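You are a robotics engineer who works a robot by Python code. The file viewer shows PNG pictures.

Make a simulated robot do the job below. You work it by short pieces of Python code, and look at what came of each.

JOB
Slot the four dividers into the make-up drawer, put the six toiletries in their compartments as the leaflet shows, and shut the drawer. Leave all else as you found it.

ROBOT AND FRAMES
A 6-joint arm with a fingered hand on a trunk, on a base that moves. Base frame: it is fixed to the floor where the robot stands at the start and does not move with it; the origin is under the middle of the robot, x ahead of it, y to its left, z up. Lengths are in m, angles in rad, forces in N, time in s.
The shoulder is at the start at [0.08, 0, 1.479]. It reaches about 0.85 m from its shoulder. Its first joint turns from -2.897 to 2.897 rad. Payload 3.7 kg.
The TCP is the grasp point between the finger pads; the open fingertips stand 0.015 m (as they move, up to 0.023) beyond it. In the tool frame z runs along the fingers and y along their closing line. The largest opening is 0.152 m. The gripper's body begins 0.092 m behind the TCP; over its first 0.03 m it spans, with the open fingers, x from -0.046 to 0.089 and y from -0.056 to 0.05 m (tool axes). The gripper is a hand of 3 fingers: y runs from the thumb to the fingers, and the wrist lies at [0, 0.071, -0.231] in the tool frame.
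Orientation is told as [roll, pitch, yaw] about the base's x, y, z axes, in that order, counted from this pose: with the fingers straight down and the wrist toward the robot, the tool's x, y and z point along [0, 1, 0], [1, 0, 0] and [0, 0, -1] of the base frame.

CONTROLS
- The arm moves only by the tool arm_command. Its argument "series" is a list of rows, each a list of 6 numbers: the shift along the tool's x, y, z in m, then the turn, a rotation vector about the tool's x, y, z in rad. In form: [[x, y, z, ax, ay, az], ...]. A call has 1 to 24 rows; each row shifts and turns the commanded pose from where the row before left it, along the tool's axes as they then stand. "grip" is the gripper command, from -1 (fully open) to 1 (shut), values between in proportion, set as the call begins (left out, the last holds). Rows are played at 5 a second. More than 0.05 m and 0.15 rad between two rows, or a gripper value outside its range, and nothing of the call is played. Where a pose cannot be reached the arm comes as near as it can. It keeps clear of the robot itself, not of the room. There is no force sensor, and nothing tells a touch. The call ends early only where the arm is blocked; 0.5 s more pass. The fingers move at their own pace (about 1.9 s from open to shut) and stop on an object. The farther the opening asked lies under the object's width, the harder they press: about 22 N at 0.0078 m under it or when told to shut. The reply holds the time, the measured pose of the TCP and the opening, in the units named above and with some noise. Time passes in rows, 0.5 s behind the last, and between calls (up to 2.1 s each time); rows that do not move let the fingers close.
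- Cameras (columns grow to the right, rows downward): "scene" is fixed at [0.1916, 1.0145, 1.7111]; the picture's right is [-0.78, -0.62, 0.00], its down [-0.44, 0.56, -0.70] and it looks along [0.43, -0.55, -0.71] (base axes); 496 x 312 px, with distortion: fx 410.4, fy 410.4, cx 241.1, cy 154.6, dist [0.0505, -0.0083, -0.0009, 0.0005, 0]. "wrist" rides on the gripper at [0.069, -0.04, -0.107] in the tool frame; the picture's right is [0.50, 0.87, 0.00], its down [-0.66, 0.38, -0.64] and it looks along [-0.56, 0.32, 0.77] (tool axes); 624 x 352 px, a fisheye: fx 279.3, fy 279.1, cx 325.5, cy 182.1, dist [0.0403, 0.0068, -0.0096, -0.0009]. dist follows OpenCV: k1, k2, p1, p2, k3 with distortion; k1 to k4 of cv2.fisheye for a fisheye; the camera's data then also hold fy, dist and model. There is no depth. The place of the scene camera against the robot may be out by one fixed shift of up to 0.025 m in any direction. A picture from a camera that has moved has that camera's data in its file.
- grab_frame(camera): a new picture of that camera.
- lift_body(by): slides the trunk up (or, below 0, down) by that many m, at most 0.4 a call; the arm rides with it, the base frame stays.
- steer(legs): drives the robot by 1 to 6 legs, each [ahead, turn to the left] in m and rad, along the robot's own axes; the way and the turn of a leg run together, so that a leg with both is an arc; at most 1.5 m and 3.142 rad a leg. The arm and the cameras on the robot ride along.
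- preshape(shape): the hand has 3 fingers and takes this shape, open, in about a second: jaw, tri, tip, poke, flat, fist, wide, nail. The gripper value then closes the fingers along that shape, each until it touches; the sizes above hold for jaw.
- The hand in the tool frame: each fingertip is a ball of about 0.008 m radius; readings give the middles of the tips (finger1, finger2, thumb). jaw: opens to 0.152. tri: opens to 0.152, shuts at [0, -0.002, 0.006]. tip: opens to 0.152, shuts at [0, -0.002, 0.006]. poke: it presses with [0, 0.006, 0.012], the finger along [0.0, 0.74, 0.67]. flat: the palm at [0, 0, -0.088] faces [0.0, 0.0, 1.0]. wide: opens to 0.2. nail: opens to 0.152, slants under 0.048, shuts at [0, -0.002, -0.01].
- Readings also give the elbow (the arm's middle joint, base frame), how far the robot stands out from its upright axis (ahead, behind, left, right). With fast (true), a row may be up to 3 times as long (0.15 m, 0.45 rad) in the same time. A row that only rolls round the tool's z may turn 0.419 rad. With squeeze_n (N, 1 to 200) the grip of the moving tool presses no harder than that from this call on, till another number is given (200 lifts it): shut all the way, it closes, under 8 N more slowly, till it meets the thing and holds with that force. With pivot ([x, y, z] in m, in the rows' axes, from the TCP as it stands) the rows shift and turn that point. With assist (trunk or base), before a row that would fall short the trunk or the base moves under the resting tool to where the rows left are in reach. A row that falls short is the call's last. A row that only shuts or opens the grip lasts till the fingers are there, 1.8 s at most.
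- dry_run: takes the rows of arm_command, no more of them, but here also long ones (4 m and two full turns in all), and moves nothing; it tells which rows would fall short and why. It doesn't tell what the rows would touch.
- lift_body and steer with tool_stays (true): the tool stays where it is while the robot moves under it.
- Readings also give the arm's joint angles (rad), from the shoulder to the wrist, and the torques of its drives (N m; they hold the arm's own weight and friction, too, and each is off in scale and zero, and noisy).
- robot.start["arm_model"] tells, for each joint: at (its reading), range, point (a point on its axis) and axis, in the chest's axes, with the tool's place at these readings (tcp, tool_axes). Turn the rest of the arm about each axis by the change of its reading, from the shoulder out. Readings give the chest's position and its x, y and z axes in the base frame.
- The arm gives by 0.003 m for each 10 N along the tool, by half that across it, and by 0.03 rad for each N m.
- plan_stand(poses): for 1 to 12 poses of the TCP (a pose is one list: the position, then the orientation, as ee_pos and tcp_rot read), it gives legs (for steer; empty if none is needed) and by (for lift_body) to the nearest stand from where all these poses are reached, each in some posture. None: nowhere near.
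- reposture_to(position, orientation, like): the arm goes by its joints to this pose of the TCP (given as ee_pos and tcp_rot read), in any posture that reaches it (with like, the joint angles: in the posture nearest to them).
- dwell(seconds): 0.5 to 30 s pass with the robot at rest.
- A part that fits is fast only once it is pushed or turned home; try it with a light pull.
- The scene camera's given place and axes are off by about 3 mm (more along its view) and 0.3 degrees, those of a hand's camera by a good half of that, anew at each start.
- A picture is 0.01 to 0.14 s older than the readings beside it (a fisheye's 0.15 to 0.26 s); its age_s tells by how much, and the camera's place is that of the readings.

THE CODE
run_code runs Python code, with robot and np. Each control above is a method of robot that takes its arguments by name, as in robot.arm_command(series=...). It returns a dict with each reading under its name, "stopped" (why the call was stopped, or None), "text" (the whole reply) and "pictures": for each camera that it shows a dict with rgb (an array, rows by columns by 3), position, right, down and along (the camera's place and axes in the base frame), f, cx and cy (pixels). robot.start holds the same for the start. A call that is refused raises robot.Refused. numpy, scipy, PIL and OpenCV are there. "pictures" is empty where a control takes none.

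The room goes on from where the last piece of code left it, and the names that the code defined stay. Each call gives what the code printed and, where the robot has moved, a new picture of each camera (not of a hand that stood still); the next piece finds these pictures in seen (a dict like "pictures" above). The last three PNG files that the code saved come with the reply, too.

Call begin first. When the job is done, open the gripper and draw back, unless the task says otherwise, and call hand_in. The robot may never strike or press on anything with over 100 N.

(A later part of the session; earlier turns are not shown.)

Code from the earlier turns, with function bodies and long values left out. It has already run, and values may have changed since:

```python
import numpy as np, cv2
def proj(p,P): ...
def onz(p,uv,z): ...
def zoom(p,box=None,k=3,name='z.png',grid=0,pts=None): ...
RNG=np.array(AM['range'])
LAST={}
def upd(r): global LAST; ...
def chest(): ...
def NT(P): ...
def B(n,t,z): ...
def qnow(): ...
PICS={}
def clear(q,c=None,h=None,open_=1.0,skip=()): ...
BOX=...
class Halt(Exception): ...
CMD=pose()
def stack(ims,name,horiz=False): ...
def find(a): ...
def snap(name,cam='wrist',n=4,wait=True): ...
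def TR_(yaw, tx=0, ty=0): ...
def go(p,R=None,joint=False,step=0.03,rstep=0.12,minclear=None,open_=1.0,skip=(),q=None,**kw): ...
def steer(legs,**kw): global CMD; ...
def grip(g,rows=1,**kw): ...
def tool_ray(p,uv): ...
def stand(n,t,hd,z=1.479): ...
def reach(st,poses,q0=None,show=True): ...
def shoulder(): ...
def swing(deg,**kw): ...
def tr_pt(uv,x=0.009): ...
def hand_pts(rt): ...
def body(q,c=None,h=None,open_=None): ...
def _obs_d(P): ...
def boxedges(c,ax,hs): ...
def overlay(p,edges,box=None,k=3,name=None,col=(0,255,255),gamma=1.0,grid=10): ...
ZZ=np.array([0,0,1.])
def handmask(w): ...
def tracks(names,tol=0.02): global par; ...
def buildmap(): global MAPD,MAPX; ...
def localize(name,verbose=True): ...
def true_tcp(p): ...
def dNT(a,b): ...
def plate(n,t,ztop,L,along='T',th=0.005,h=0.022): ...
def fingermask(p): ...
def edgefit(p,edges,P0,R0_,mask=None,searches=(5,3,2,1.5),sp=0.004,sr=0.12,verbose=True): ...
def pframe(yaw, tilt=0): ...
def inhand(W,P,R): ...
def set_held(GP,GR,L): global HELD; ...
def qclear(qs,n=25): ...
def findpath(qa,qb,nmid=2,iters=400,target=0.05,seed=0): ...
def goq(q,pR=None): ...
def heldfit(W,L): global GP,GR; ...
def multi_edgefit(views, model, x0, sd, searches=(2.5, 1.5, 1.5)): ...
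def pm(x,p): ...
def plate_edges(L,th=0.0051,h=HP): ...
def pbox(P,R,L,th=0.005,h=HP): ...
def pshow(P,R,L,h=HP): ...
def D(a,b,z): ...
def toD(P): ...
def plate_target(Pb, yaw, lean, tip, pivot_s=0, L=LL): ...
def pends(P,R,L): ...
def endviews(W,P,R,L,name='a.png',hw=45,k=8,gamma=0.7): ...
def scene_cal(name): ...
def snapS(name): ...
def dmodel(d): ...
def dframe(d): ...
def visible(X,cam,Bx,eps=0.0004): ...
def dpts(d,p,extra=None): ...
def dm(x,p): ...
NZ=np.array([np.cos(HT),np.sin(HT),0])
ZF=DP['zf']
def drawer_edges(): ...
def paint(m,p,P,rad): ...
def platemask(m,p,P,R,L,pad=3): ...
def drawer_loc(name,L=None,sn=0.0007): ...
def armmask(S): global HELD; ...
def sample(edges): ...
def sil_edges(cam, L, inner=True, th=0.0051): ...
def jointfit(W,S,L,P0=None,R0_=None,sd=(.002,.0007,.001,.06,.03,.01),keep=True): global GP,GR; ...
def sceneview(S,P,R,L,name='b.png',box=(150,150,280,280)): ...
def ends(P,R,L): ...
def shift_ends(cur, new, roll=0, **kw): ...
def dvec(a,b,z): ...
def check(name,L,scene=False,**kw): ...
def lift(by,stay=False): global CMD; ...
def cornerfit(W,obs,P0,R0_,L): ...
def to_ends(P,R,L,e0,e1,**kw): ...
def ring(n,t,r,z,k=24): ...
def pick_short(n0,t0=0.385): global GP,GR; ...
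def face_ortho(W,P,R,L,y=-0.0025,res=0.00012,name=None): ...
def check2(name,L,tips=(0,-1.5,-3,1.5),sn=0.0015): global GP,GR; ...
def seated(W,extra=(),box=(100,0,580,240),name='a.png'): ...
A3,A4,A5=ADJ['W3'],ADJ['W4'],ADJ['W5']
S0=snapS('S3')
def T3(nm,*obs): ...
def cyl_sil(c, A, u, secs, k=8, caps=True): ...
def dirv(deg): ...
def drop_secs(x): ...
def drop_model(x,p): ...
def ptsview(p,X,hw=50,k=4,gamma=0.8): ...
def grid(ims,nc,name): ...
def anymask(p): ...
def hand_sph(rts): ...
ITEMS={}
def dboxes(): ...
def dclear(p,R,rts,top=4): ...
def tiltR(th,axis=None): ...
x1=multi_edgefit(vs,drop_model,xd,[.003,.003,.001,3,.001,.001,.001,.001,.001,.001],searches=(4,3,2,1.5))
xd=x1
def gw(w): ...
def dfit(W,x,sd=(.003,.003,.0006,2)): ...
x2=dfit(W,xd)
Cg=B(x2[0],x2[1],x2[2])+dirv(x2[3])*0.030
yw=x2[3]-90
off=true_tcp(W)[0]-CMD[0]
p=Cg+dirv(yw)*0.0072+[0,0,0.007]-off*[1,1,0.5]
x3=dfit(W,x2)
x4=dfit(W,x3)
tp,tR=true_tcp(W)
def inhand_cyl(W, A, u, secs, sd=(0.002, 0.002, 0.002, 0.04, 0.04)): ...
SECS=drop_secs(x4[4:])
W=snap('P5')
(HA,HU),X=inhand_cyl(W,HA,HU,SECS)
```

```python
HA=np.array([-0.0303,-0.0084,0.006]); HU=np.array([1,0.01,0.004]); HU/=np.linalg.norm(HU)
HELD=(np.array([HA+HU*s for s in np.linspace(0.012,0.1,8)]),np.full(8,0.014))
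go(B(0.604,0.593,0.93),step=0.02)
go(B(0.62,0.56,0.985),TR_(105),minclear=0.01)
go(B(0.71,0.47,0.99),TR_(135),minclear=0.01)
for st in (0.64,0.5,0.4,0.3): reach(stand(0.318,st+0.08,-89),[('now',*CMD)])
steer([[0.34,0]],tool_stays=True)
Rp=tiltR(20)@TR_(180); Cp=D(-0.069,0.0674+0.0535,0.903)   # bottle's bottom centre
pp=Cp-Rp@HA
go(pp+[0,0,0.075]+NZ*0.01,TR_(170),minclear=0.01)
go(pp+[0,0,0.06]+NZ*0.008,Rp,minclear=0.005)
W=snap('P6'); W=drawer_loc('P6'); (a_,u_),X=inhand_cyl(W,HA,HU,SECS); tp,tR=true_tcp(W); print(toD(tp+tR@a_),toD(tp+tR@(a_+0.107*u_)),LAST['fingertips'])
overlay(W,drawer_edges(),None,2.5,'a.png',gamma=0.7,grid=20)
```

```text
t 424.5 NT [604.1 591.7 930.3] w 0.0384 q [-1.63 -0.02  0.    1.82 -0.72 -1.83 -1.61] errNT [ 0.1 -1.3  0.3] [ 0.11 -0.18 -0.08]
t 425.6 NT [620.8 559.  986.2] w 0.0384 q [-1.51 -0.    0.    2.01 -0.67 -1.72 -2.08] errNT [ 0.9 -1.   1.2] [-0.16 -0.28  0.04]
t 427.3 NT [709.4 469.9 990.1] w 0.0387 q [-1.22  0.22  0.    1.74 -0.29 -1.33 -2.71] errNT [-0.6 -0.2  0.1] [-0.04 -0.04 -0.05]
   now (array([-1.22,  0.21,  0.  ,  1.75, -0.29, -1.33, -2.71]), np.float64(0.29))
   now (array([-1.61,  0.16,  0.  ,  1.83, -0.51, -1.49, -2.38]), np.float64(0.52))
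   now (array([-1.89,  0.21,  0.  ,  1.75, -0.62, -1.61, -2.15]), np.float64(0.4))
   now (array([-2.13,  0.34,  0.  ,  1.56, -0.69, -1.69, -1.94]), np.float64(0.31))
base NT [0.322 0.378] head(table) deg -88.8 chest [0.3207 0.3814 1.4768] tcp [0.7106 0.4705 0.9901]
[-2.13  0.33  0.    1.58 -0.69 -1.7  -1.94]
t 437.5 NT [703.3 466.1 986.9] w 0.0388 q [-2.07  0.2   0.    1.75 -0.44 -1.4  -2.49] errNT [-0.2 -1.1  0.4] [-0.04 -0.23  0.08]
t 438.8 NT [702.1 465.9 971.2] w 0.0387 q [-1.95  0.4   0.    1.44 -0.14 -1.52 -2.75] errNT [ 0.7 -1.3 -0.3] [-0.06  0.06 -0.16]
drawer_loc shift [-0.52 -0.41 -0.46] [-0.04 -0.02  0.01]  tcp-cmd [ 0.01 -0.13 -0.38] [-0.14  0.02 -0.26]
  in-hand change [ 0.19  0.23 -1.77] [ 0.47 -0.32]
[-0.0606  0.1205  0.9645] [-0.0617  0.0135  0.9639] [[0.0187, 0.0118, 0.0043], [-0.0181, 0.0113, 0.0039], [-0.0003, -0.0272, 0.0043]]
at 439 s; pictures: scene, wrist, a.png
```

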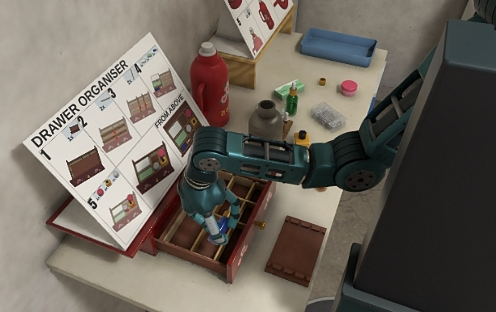

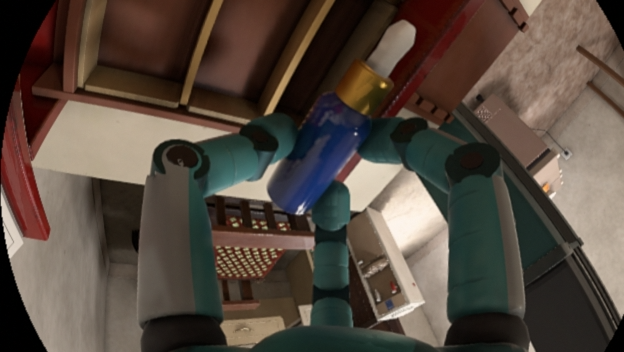

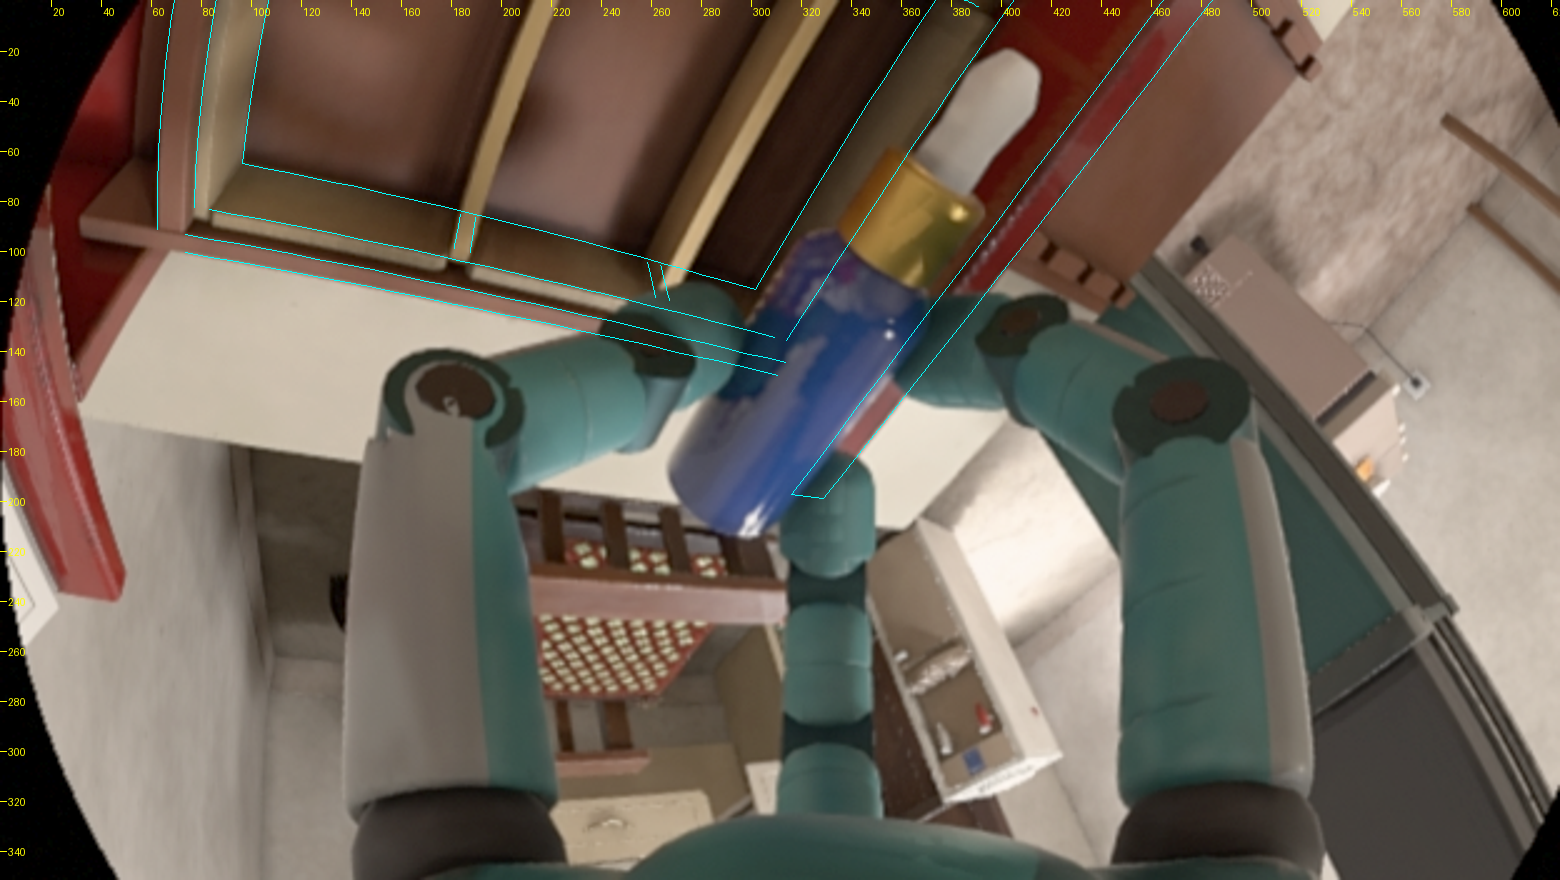

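```python
W3_=PICS['P3']; A_=B(*x3[:3]); u=dirv(x3[3])
for s in (0.103,0.105,0.107): print(s,proj(W3_,A_+u*s))
def rts(): return [np.hypot(*t[:2]) for t in LAST['fingertips']]
for dz,da in ((0.04,0.006),(0.02,0.004),(0.01,0.002),(0,0),(0,-0.001),(-0.001,-0.001)): print(dz,da,dclear(pp+[0,0,dz]+NZ*da,Rp,rts()))
go(pp+[0,0,0.012]+NZ*0.003,Rp,step=0.008)
W=snap('P7'); W=drawer_loc('P7'); S=snapS('P7s'); (a_,u_),X=inhand_cyl(W,HA,HU,SECS); tp,tR=true_tcp(W); print(toD(tp+tR@a_),toD(tp+tR@(a_+0.107*u_)),LAST['fingertips'])
print(dclear(tp,tR,rts()))
overlay(W,drawer_edges(),(130,0,520,260),4,'a.png',gamma=0.6,grid=20); zoom(S,(170,170,290,290),8,'b.png')
```

```text
0.103 [408.9589  22.822 ]
0.105 [411.8562  18.8194]
0.107 [414.7595  14.8169]
0.04 0.006 [(13.0, 'panel', 'f0.0.0.0'), (38.9, 'L2', 'f2.0.0.0'), (43.6, 'drawer4', 'f2.0.0.0'), (44.0, 'drawer6', 'f2.0.0.0')]
0.02 0.004 [(7.4, 'panel', 'f0.0.0.0'), (19.4, 'L2', 'f2.0.0.0'), (26.3, 'drawer4', 'f1.0.0.0'), (28.4, 'drawer13', 'f0.0.0.0')]
0.01 0.002 [(5.4, 'panel', 'f0.0.0.0'), (9.5, 'L2', 'f2.0.0.0'), (18.1, 'drawer4', 'f1.0.0.0'), (18.4, 'drawer13', 'f0.0.0.0')]
0 0 [(0.4, 'L2', 'f2.0.0.0'), (3.4, 'panel', 'f0.0.0.0'), (8.5, 'drawer13', 'f0.0.0.0'), (11.1, 'drawer5', 'f1.0.0.0')]
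0 -0.001 [(-0.3, 'L2', 'f2.0.0.0'), (2.4, 'panel', 'f0.0.0.0'), (8.0, 'drawer13', 'f0.0.0.0'), (11.1, 'drawer5', 'f1.0.0.0')]
-0.001 -0.001 [(-1.0, 'L2', 'f2.0.0.0'), (2.4, 'panel', 'f0.0.0.0'), (7.2, 'drawer13', 'f0.0.0.0'), (10.3, 'drawer5', 'f1.0.0.0')]
t 441.2 NT [696.3 467.5 922.4] w 0.0387 q [-1.96  0.37  0.    1.3  -0.14 -1.35 -2.72] errNT [-0.1  0.2 -1.1] [-0.16 -0.06 -0.23]
drawer_loc shift [ 0.45  0.17 -0.22] [ 0.02 -0.01 -0.03]  tcp-cmd [ 0.4  -0.08 -1.6 ] [-0.1  -0.06 -0.19]
  in-hand change [ 0.49 -0.43 -1.67] [0.07 0.49]
[-0.0646  0.1203  0.9146] [-0.0657  0.0133  0.9155] [[0.0187, 0.0118, 0.0043], [-0.0189, 0.0104, 0.0042], [-0.0003, -0.0272, 0.0043]]
[(6.7, 'panel', 'f0.0.0.0'), (10.6, 'L2', 'f2.0.0.0'), (18.2, 'drawer4', 'f1.0.0.0'), (19.3, 'drawer13', 'f0.0.0.0')]
at 442 s; pictures: scene, wrist, a.png, b.png
```

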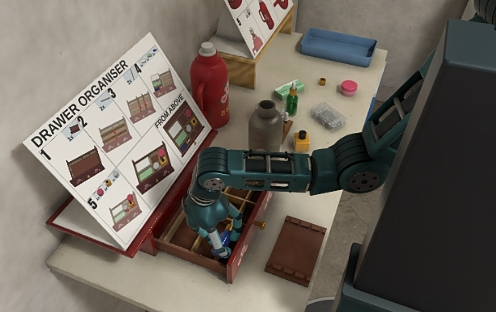

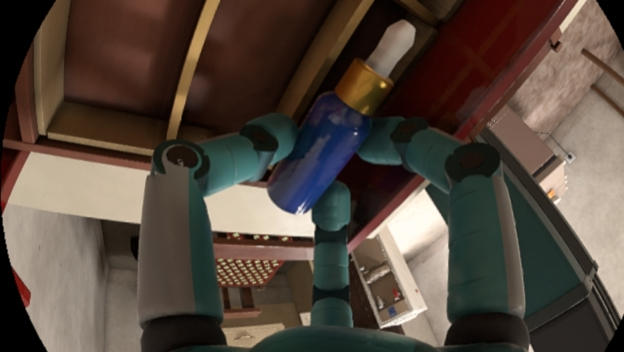

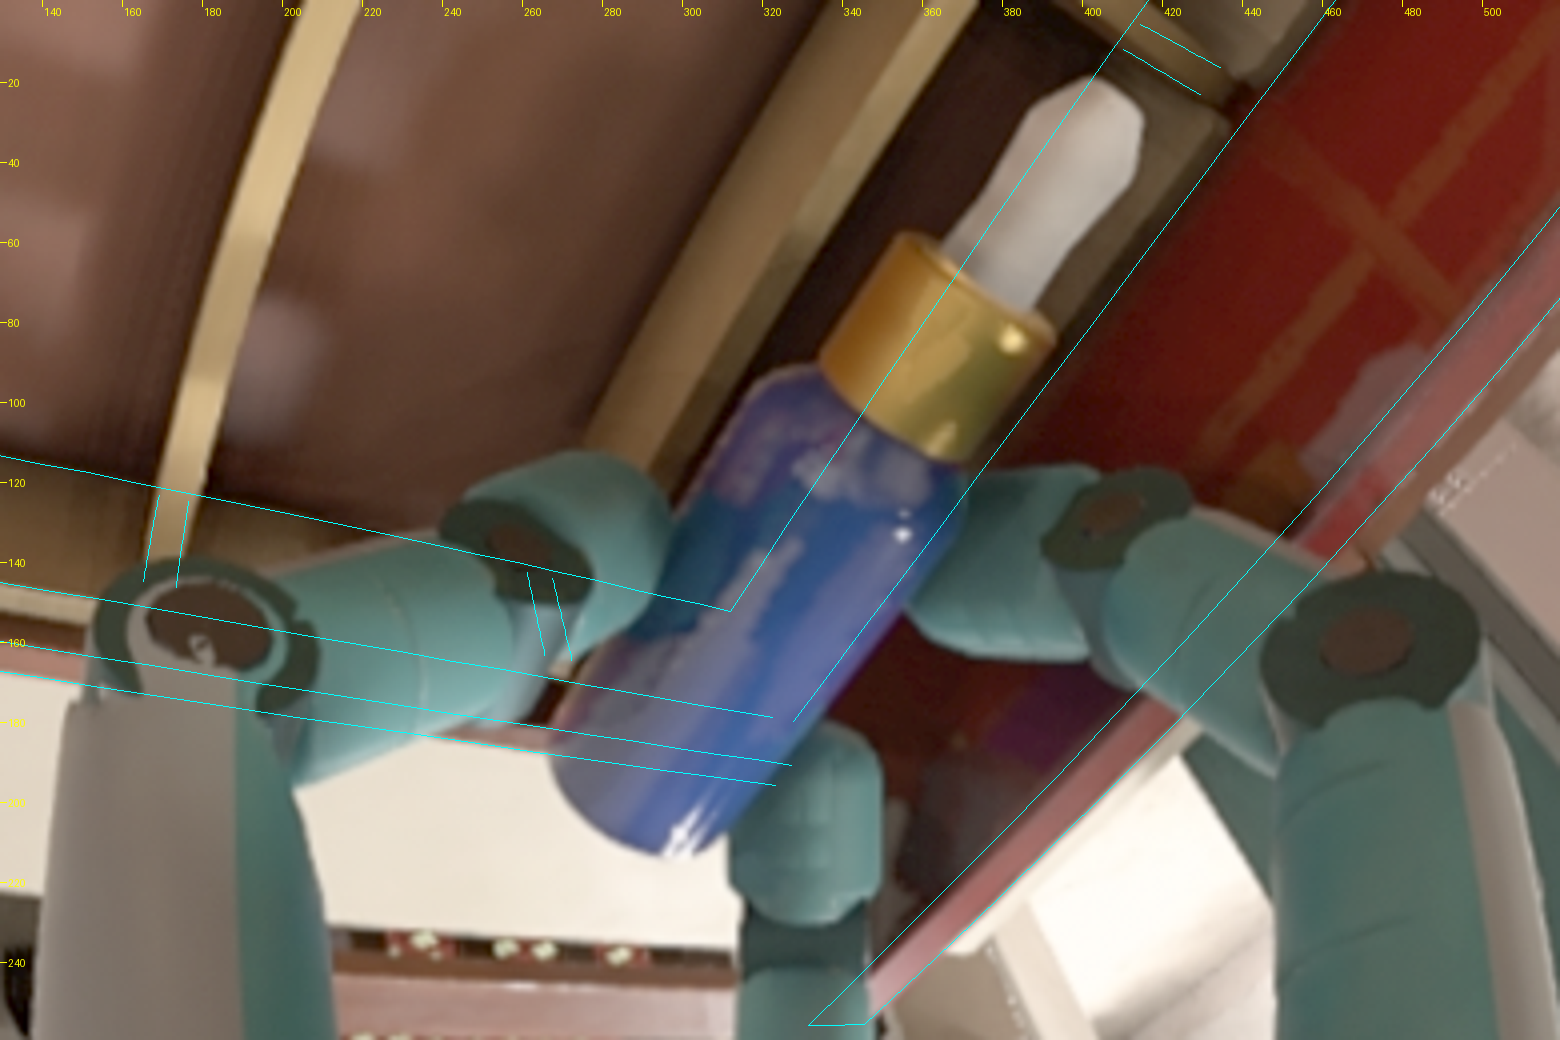

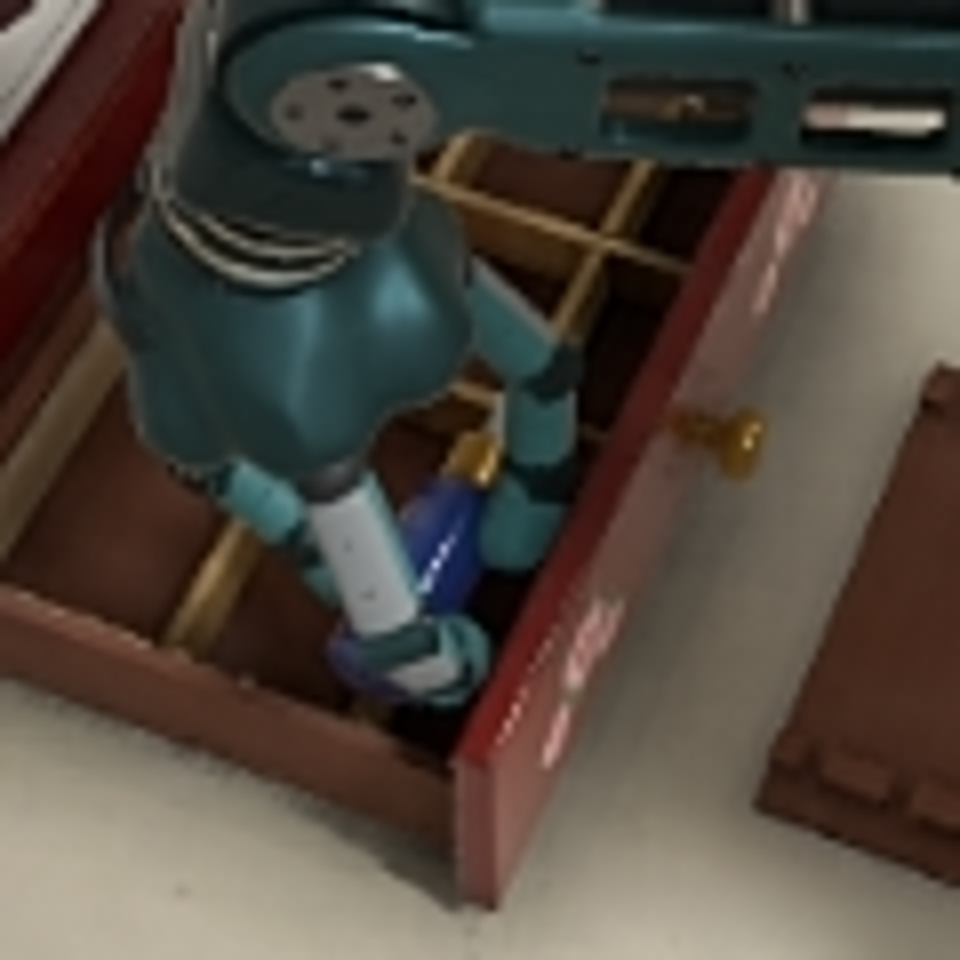

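```python
go(CMD[0]+dvec(-4.5,-1.3,-8.5),step=0.003)
W=snap('P8'); W=drawer_loc('P8'); tp,tR=true_tcp(W); print(toD(tp+tR@HA),dclear(tp,tR,rts()),LAST['fingertips'],LAST['joint torques'])
grip(gw(0.040),rows=2); HELD=None
go(CMD[0]+dvec(1.5,0,0.5),step=0.001,grip=gw(0.044))
upd(robot.dwell(seconds=0.5))
W=snap('P9'); W=drawer_loc('P9'); S=snapS('P9s')
overlay(W,[],(130,0,520,260),4,'a.png',gamma=0.6,grid=20); zoom(S,(170,170,290,290),8,'b.png'); print(LAST['fingertips'])
```

```text
t 443.0 NT [693.2 464.9 914.1] w 0.0386 q [-1.96  0.36  0.    1.29 -0.15 -1.33 -2.72] errNT [ 1.3 -1.  -0.9] [-0.16 -0.06 -0.23]
drawer_loc shift [ 0.34 -0.15 -0.66] [0.03 0.02 0.07]  tcp-cmd [ 1.25 -0.49 -1.21] [-0.06 -0.09 -0.15]
[-0.0691  0.1191  0.9053] [(1.9, 'L2', 'f2.0.0.0'), (3.1, 'panel', 'f0.0.0.0'), (10.4, 'drawer13', 'f0.0.0.0'), (14.1, 'drawer5', 'f1.0.0.0')] [[0.0187, 0.0118, 0.0043], [-0.0179, 0.0108, 0.0045], [-0.0003, -0.0272, 0.0043]] [0.13, 11.24, 1.1, 5.22, -0.21, 0.19, 0.03]
grip 0.4736842105263158 w 0.0404 [[0.0201, 0.0116, 0.0039], [-0.0192, 0.0111, 0.0043], [-0.0007, -0.0294, 0.0059]] None
t 445.1 NT [692.4 465.9 915.2] w 0.0446 q [-1.96  0.36  0.    1.28 -0.15 -1.32 -2.71] errNT [-1.  -0.  -0.3] [-0.16 -0.17 -0.23]
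drawer_loc shift [ 0.04 -0.33 -1.1 ] [-0.03 -0.03  0.04]  tcp-cmd [ 1.13  0.16 -1.33] [-0.26  0.04 -0.15]
[[0.0243, 0.0138, 0.006], [-0.0256, 0.0146, 0.0059], [0.0003, -0.0297, 0.0058]]
at 446 s; pictures: scene, wrist, a.png, b.png
```

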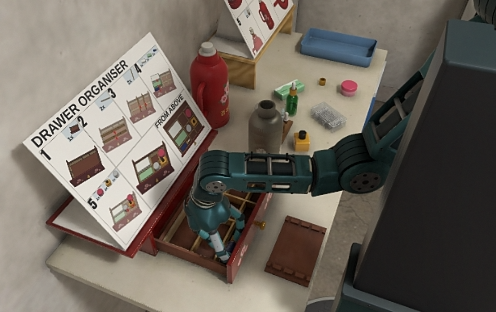

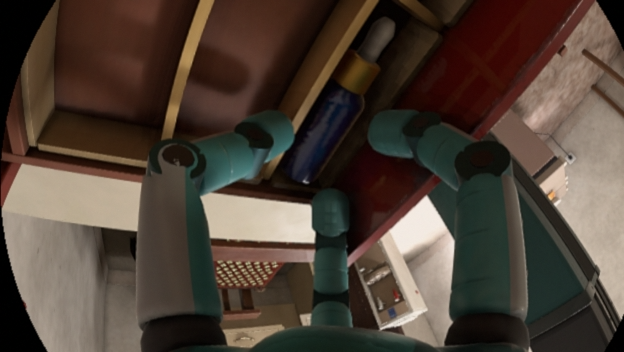

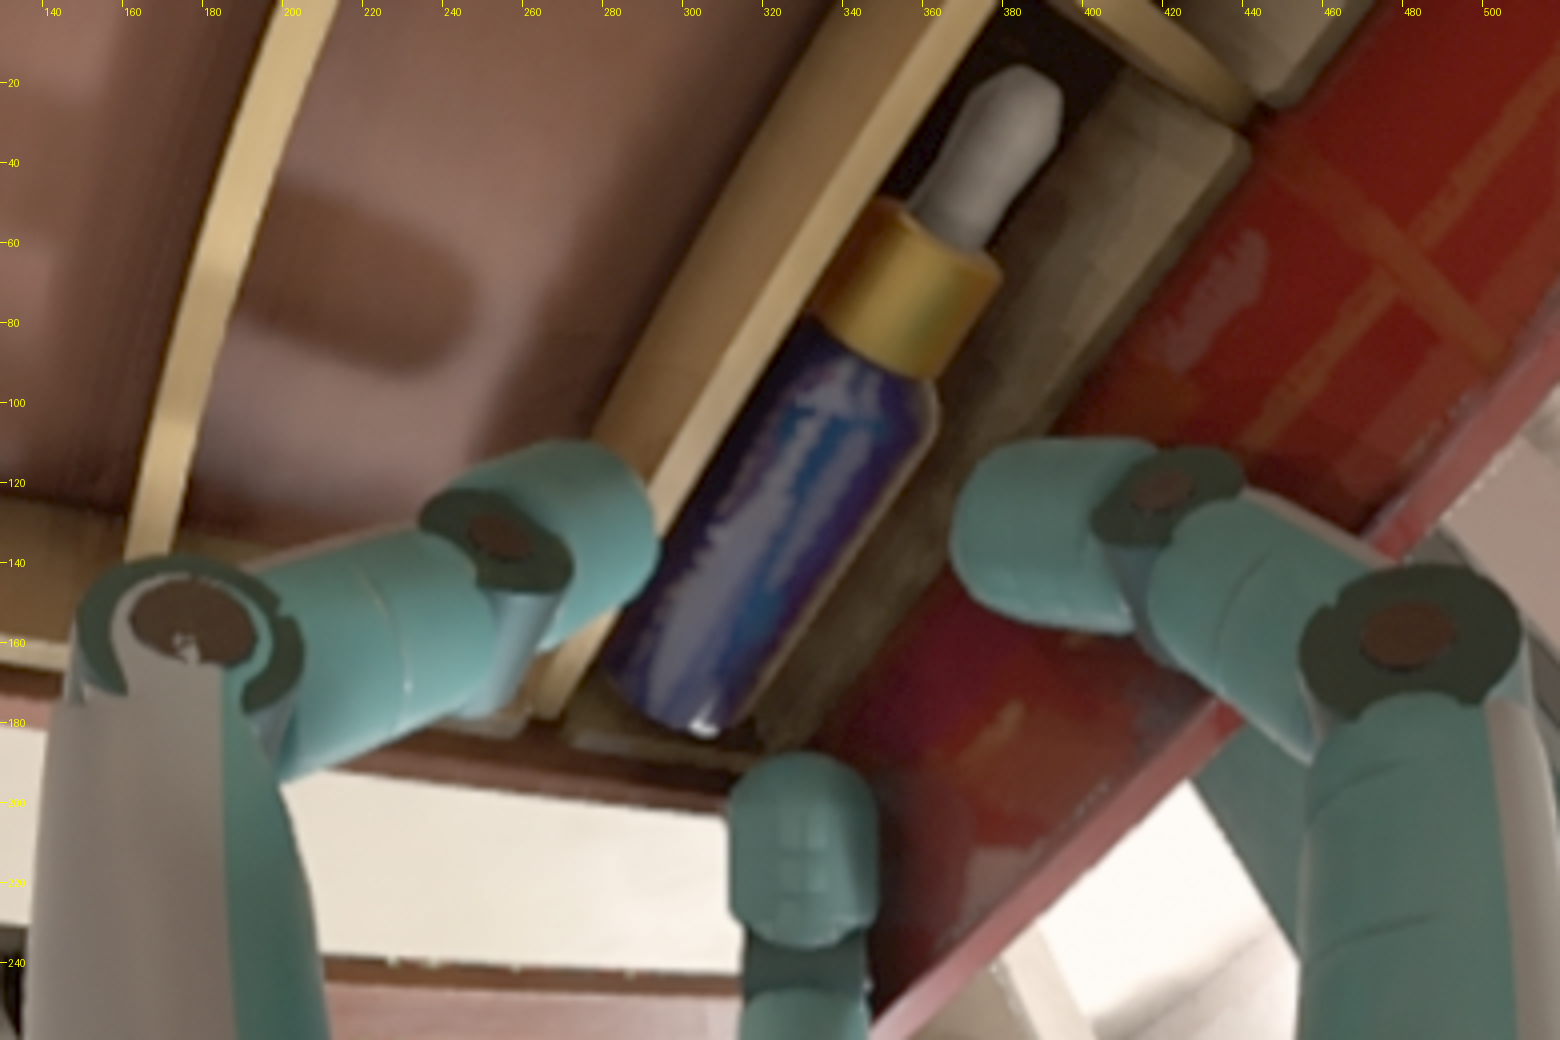

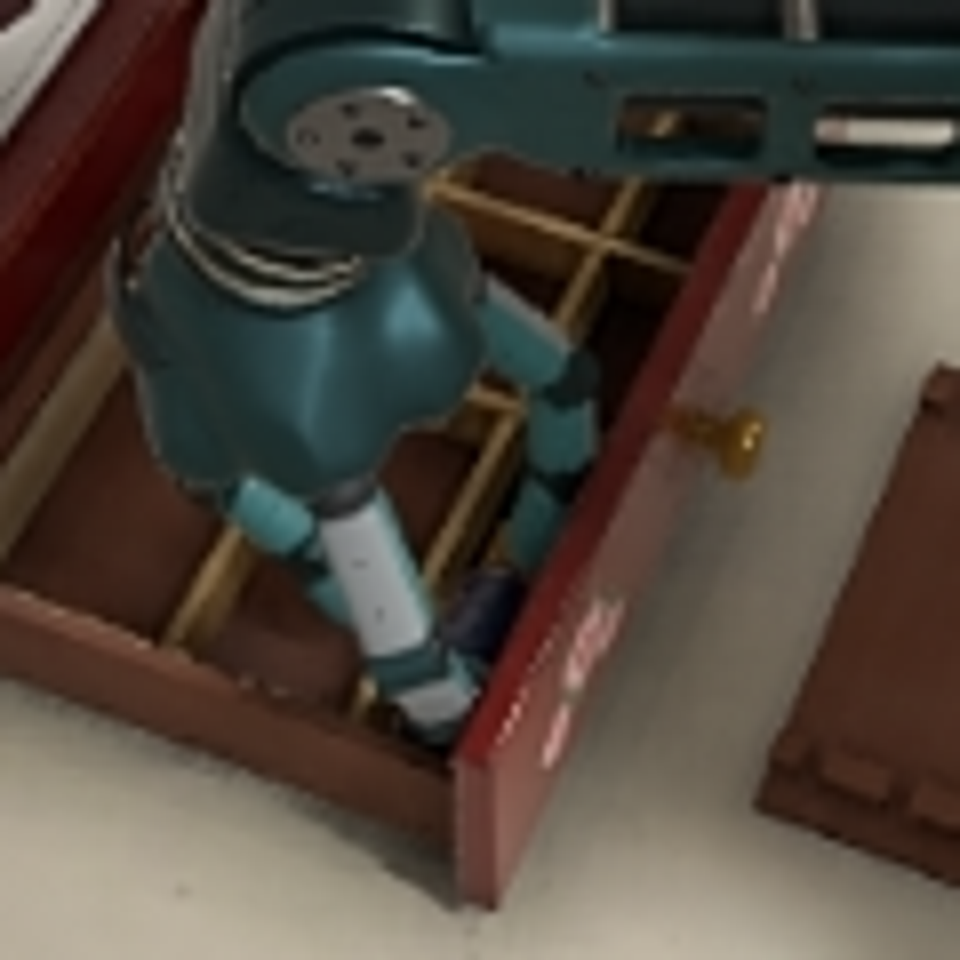

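```python
go(CMD[0]+dvec(8,0,25),step=0.01)
go(CMD[0]+dvec(15,0,40),step=0.02)
go(B(0.70,0.43,0.99),TR_(150),minclear=0.01)
W=snap('P10'); W=drawer_loc('P10'); W9=PICS['P9']
P_=NT(D(-0.08,0.119,0.8795)); m=lambda y,p: drop_model(np.r_[y,xd[4:]],p)
y=multi_edgefit([(W,fingermask(W)),(W9,fingermask(W9))],m,np.r_[P_,270],[.003,.003,.002,2],searches=(5,4,3,2,1.5)); print(toD(B(*y[:3])),y[3])
grid([ptsview(p,m(y,p)[0],hw=100,k=4) for p in (W,W9)],2,'a.png')
for nm,uv in (('stand leg L',(338,68)),('stand leg R',(498,16)),('tray c1',(486,55)),('tray c2',(560,166)),('thermos base',(215,112))): print(nm,NT(onz(A4,uv,0.848)))
T3('stand top L',(A4,(335,28)),(A5,(468,43)),(A3,(513,98)))
ITEMS['blue']=np.array([-0.094,-0.066,0.015,0.12,ZF,0.893])
```

```text
t 447.2 NT [702.1 466.5 940.7] w 0.0445 q [-1.95  0.39  0.    1.34 -0.14 -1.41 -2.74] errNT [0.6 0.7 0.2] [-0.11 -0.18 -0.25]
t 448.2 NT [716.9 465.6 979.6] w 0.0445 q [-1.94  0.44  0.    1.4  -0.13 -1.52 -2.76] errNT [ 0.5 -0.2 -0.9] [-0.11 -0.18 -0.25]
t 449.8 NT [700.  429.3 990.4] w 0.0445 q [-2.03  0.2   0.    1.78 -0.58 -1.55 -2.25] errNT [-0.  -0.7  0.4] [-0.05 -0.31 -0.04]
drawer_loc shift [0.46 0.21 0.11] [ 0.01 -0.06  0.08]  tcp-cmd [-0.03  0.04 -0.95] [-0.08 -0.26  0.16]
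[-0.0802  0.1222  0.8797] 270.94314247376633
stand leg L [ 0.8783 -0.187   0.848 ]
stand leg R [ 0.8752 -0.6008  0.848 ]
tray c1 [ 0.7921 -0.4768  0.848 ]
tray c2 [ 0.534  -0.4752  0.848 ]
thermos base [0.9033 0.0406 0.848 ]
stand top L [ 862.7 -171.7  974.1] [array([-2.2, -3.4]), array([2.1, 0.9]), array([-1.5,  1.8])]
at 450 s; pictures: scene, wrist, a.png
```

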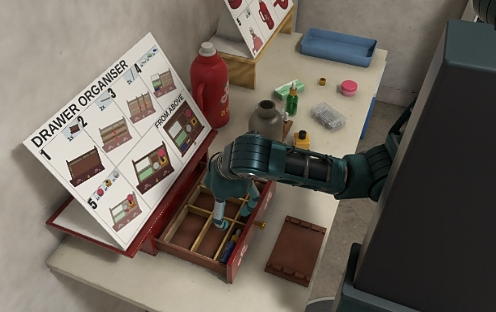

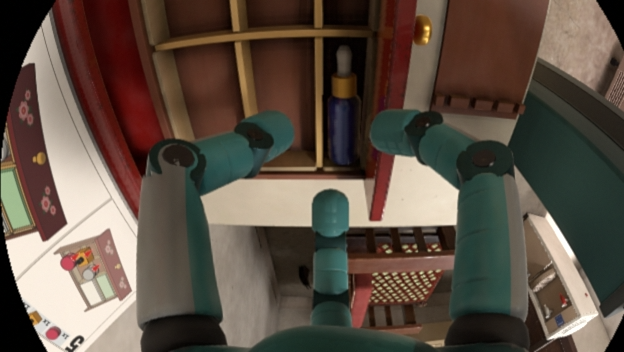

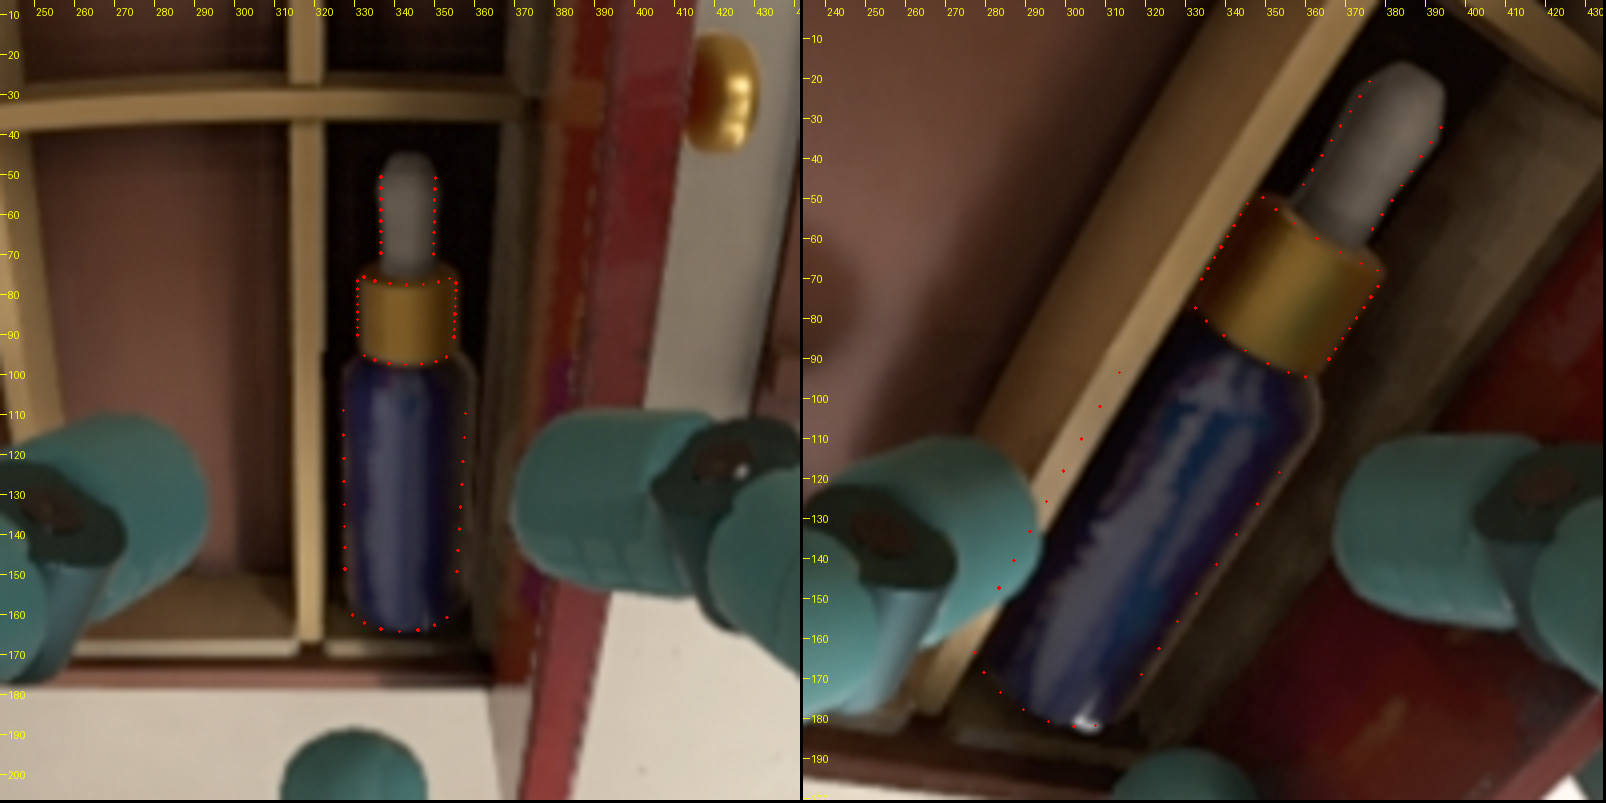

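```python
BOX['stand2']=(0.86,1.08,-0.61,-0.16,0.98); BOX['leaf2']=(0.90,1.08,-0.61,-0.16,1.25); BOX['tray']=(0.53,0.82,-0.60,-0.46,0.90)
print(RNG)
c,h=chest(); print(NT(c))
for yaw in (90,105,120):
    print(yaw)
    reach((c,h),[('%.2f %.2f %.2f'%(n,t,z),B(n,t,z),TR_(yaw)) for n,t,z in ((0.55,0.3,1.0),(0.55,0.22,1.0),(0.54,0.15,1.0),(0.54,0.10,1.02),(0.54,0.05,1.02))])
```

```text
[[-2.8623  2.8623]
 [-0.38    2.1642]
 [ 0.      0.    ]
 [ 0.0349  2.5656]
 [-2.8623  2.8623]
 [-2.0071  0.9599]
 [-3.002   3.002 ]]
[0.3177 0.382  1.4771]
90
   0.55 0.30 1.00 None
   0.55 0.22 1.00 (array([-1.5 , -0.14,  0.  ,  2.22, -0.75, -1.93, -1.94]), np.float64(0.08))
   0.54 0.15 1.00 (array([-1.2 , -0.13,  0.  ,  2.21, -0.66, -1.75, -2.15]), np.float64(0.25))
   0.54 0.10 1.02 (array([-1.01, -0.04,  0.  ,  2.2 , -0.6 , -1.73, -2.33]), np.float64(0.28))
   0.54 0.05 1.02 (array([-0.86,  0.04,  0.  ,  2.11, -0.52, -1.65, -2.43]), np.float64(0.36))
105
   0.55 0.30 1.00 (array([-1.85, -0.17,  0.  ,  2.24, -0.77, -1.98, -1.88]), np.float64(0.03))
   0.55 0.22 1.00 (array([-1.49, -0.2 ,  0.  ,  2.27, -0.67, -1.76, -2.13]), np.float64(0.18))
   0.54 0.15 1.00 (array([-1.16, -0.18,  0.  ,  2.25, -0.54, -1.6 , -2.37]), np.float64(0.2))
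   0.54 0.10 1.02 (array([-0.97, -0.08,  0.  ,  2.25, -0.44, -1.6 , -2.55]), np.float64(0.3))
   0.54 0.05 1.02 (array([-0.81,  0.  ,  0.  ,  2.15, -0.36, -1.54, -2.67]), np.float64(0.33))
120
   0.55 0.30 1.00 (array([-1.84, -0.23,  0.  ,  2.29, -0.7 , -1.81, -2.06]), np.float64(0.15))
   0.55 0.22 1.00 (array([-1.45, -0.25,  0.  ,  2.31, -0.55, -1.6 , -2.34]), np.float64(0.13))
   0.54 0.15 1.00 (array([-1.1 , -0.22,  0.  ,  2.29, -0.37, -1.47, -2.62]), np.float64(0.16))
   0.54 0.10 1.02 (array([-0.9 , -0.11,  0.  ,  2.27, -0.26, -1.51, -2.81]), np.float64(0.19))
   0.54 0.05 1.02 (array([-0.75, -0.02,  0.  ,  2.17, -0.16, -1.48, -2.93]), np.float64(0.07))
at 450 s; pictures: none, as the robot has not moved
```

```python
def drive(d,minclear=0.015,skip=()):
    c,h=chest(); q=qnow(); f=np.array([np.cos(h),np.sin(h),0]); worst=min((clear(q,c+f*s,h,skip=skip) for s in np.linspace(0,d,int(abs(d)/0.01)+2)),key=lambda k:k[1]); print('drive clearance',worst)
    if worst[1]<minclear: raise Halt('drive')
    return steer([[d,0]])
def sh(): c,h=chest(); return NT(c+0.08*np.array([np.cos(h),np.sin(h),0]))
go(B(0.58,0.32,1.01),TR_(125),minclear=0.015)
go(B(0.545,sh()[1]-0.15,1.01),TR_(105),minclear=0.015)
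drive(0.37); print(sh())
grip(0.0)
go(B(0.60,-0.20,1.02),TR_(95),minclear=0.015)
W=snap('Q0')
go(B(0.72,-0.23,1.0),TR_(88),minclear=0.015)
W=snap('Q1'); stack([overlay(PICS[k],[],None,2,gamma=0.8,grid=20) for k in('Q0','Q1')],'a.png')
```

```text
t 452.0 NT [ 580.6  320.7 1009.3] w 0.0445 q [-1.89 -0.13  0.    2.25 -0.69 -1.82 -2.12] errNT [ 0.6  0.7 -0.7] [ 0.13 -0.18  0.21]
t 453.6 NT [ 543.2  153.1 1008.2] w 0.0445 q [-1.17 -0.17  0.    2.28 -0.54 -1.63 -2.38] errNT [-1.8  1.  -1.8] [ 0.23 -0.23  0.21]
drive clearance ('amber', 0.043)
base NT [0.329 0.009] head(table) deg -89.1 chest [0.3272 0.0098 1.4775] tcp [ 0.5495 -0.2191  1.0087]
[-1.18 -0.17  0.    2.28 -0.54 -1.63 -2.38]
[ 0.3285 -0.0702  1.4775]
grip 0.0 w 0.0754 [[0.0394, 0.0235, 0.0052], [-0.0385, 0.0232, 0.0058], [0.0005, -0.0464, 0.006]] None
t 459.2 NT [ 602.4 -200.3 1018.5] w 0.0755 q [-1.33  0.    0.    2.14 -0.69 -1.83 -2.17] errNT [ 2.4 -0.3 -1.5] [-0.13  0.16  0.24]
t 461.3 NT [ 721.7 -230.1 1000.2] w 0.0755 q [-1.33  0.35  0.    1.59 -0.7  -1.74 -1.94] errNT [ 1.7 -0.2  0.2] [-0.01 -0.06 -0.2 ]
at 462 s; pictures: scene, wrist, a.png
```

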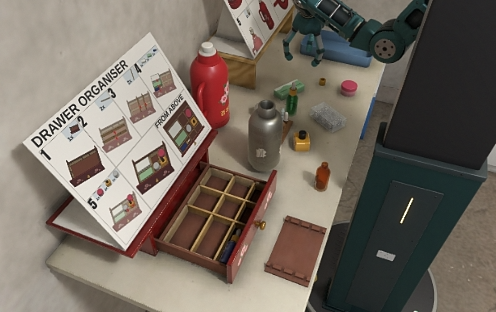

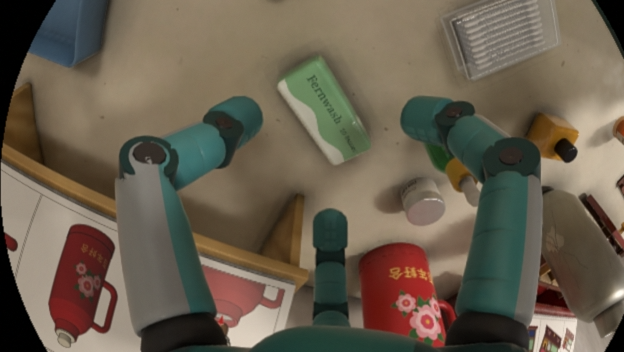

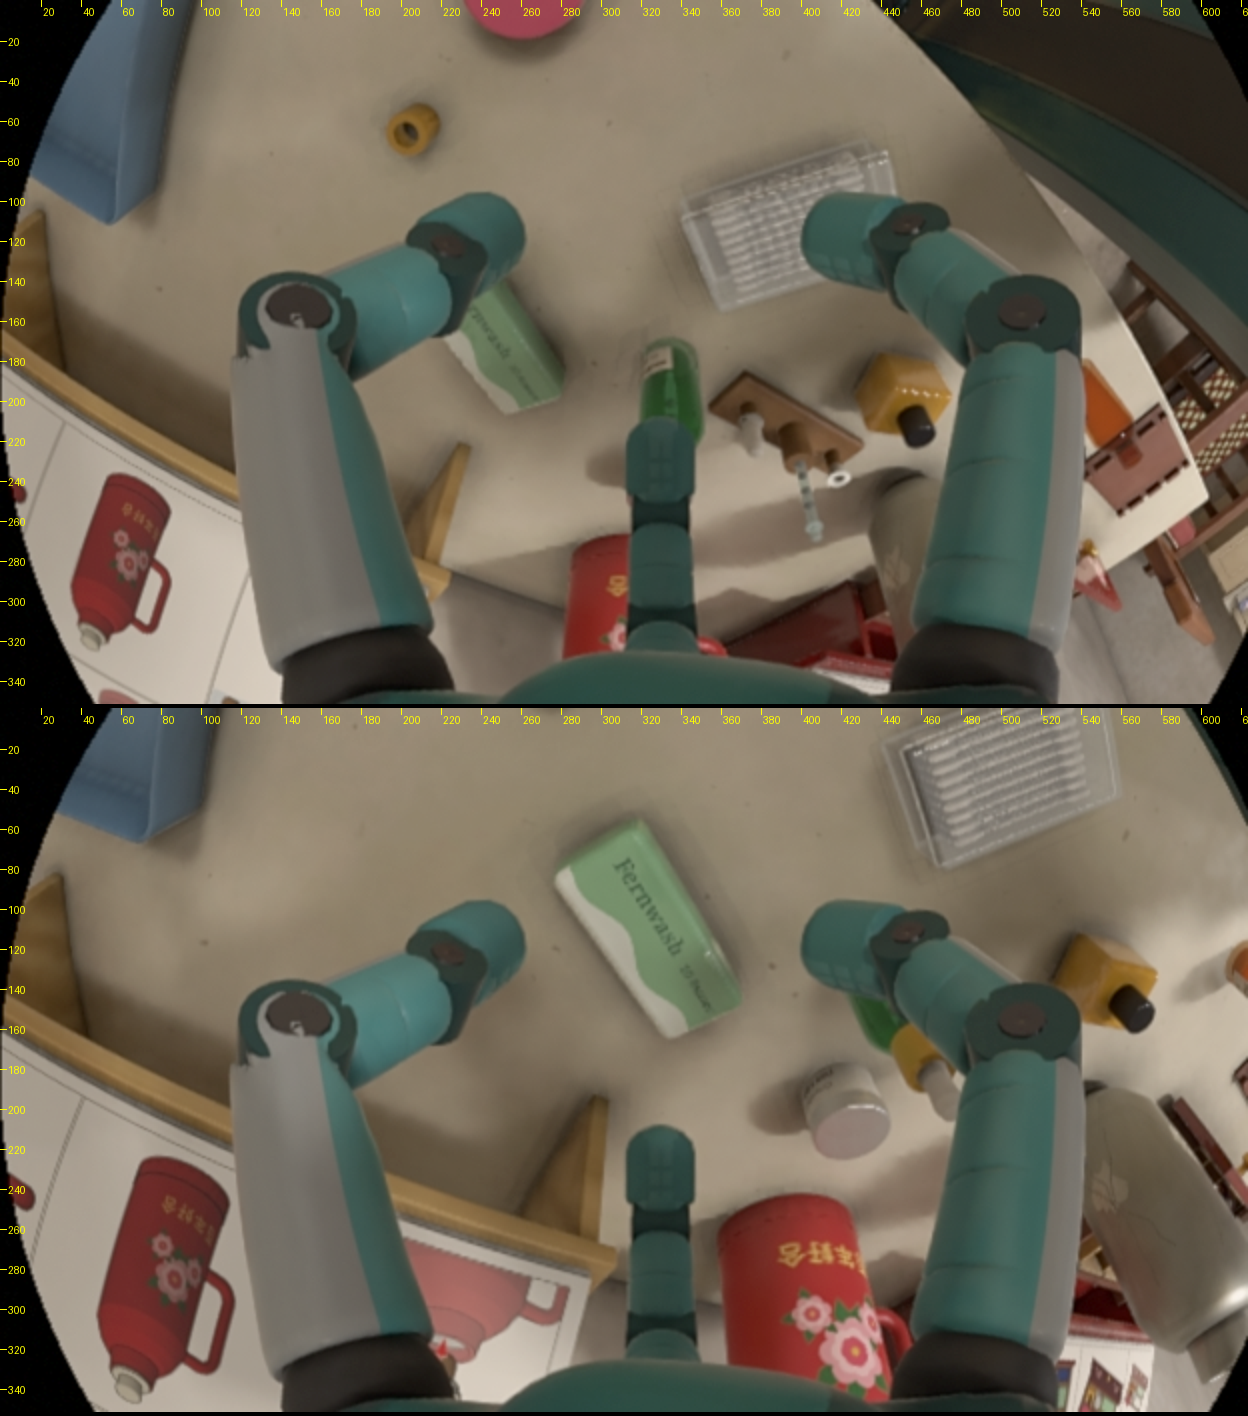

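```python
def box_sil(c,C,R,hs,rho,k=9,inner=False):
    hs=np.array(hs)-rho; cl=R.T@(c-C); X=[];Dv=[]
    for i in range(3):
        j,l=[x for x in range(3) if x!=i]
        for a in(-1,1):
            for b in(-1,1):
                va=a*cl[j]>hs[j]+rho*0; vb=b*cl[l]>hs[l]
                if va==vb and not(inner and va): continue
                o=np.zeros(3); o[j]=a*hs[j]; o[l]=b*hs[l]; e=np.eye(3)[i]; nrm=np.cross(e,cl-o); nrm/=np.linalg.norm(nrm)
                if va==vb: nrm=np.zeros(3); nrm[j]=a*.707; nrm[l]=b*.707
                elif nrm@o<0: nrm=-nrm
                kk=max(3,int(hs[i]*2/0.1*k*1.5))
                for s in np.linspace(-0.8,0.8,kk): X.append(o+e*hs[i]*s+nrm*rho); Dv.append(e)
    return np.array(X)@R.T+C,np.array(Dv)@R.T
def Rz(yaw): return np.array([dirv(yaw),dirv(yaw+90),ZZ]).T
class BoxModel:
    # x: n,t,zbottom,yaw,L,W,H,rho ; the sample set is frozen per picture at the first call
    def __init__(s,inner=False): s.fr={}; s.inner=inner
    def __call__(s,x,p):
        C=B(x[0],x[1],x[2]+x[6]/2); R=Rz(x[3]); hs=np.array(x[4:7])/2; rho=abs(x[7]); hi=hs-rho
        if id(p) not in s.fr:
            cl=R.T@(p['position']-C); L=[]
            for i in range(3):
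                j,l=[y for y in range(3) if y!=i]
                for a in(-1,1):
                    for b in(-1,1):
                        va=a*cl[j]>hi[j]; vb=b*cl[l]>hi[l]
                        if va!=vb or (s.inner and va): L.append((i,j,l,a,b,va==vb,max(3,int(hs[i]*2/0.1*13))))
            s.fr[id(p)]=L
        cl=R.T@(p['position']-C); X=[];Dv=[]
        for i,j,l,a,b,inn,kk in s.fr[id(p)]:
            o=np.zeros(3); o[j]=a*hi[j]; o[l]=b*hi[l]; e=np.eye(3)[i]; nrm=np.cross(e,cl-o); nrm/=np.linalg.norm(nrm)
            if inn: nrm=np.zeros(3); nrm[j]=a*.707; nrm[l]=b*.707
            elif nrm@o<0: nrm=-nrm
            ss=np.linspace(-0.8,0.8,kk)[:,None]; X.append(o+e*hi[i]*ss+nrm*rho); Dv.append(np.tile(e,(kk,1)))
        return np.concatenate(X)@R.T+C,np.concatenate(Dv)@R.T
go(B(0.76,-0.215,0.95),TR_(88),minclear=0.015); snap('Q2')
vs=[(p,anymask(p)) for p in (PICS['Q0'],PICS['Q1'],PICS['Q2'],A4,S0)]
m=BoxModel(); xg=multi_edgefit(vs,m,np.array([0.756,-0.212,0.8485,58.3,0.103,0.046,0.027,0.003]),[.003,.003,.0007,2,.003,.003,.003,.002],searches=(4,3,2,1.5)); print(np.round(xg,4))
grid([ptsview(p,m(xg,p)[0],hw=hw,k=260/hw) for (p,_),hw in zip(vs,(55,75,90,45,25))],3,'a.png')
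vs=[(p,anymask(p)) for p in (PICS['Q0'],PICS['Q1'],A4,A5,S0)]
m=BoxModel(); xs=multi_edgefit(vs,m,np.array([0.597,-0.116,0.8485,146.6,0.105,0.057,0.031,0.001]),[.003,.003,.0007,2,.003,.003,.003,.001],searches=(4,3,2,1.5)); print(np.round(xs,4))
grid([ptsview(p,m(xs,p)[0],hw=hw,k=260/hw) for (p,_),hw in zip(vs,(65,75,50,45,25))],3,'b.png')
```

```text
t 463.0 NT [ 759.5 -214.4  949.4] w 0.0755 q [-1.38  0.44  0.    1.25 -0.69 -1.58 -1.74] errNT [-0.4  0.6 -0.6] [-0.01 -0.06 -0.09]
[ 0.7575 -0.2134  0.8485 58.2174  0.1055  0.0466  0.0285  0.0081]
[  0.5973  -0.1169   0.8478 147.5295   0.1069   0.0577   0.033    0.0024]
at 464 s; pictures: scene, wrist, a.png, b.png
```

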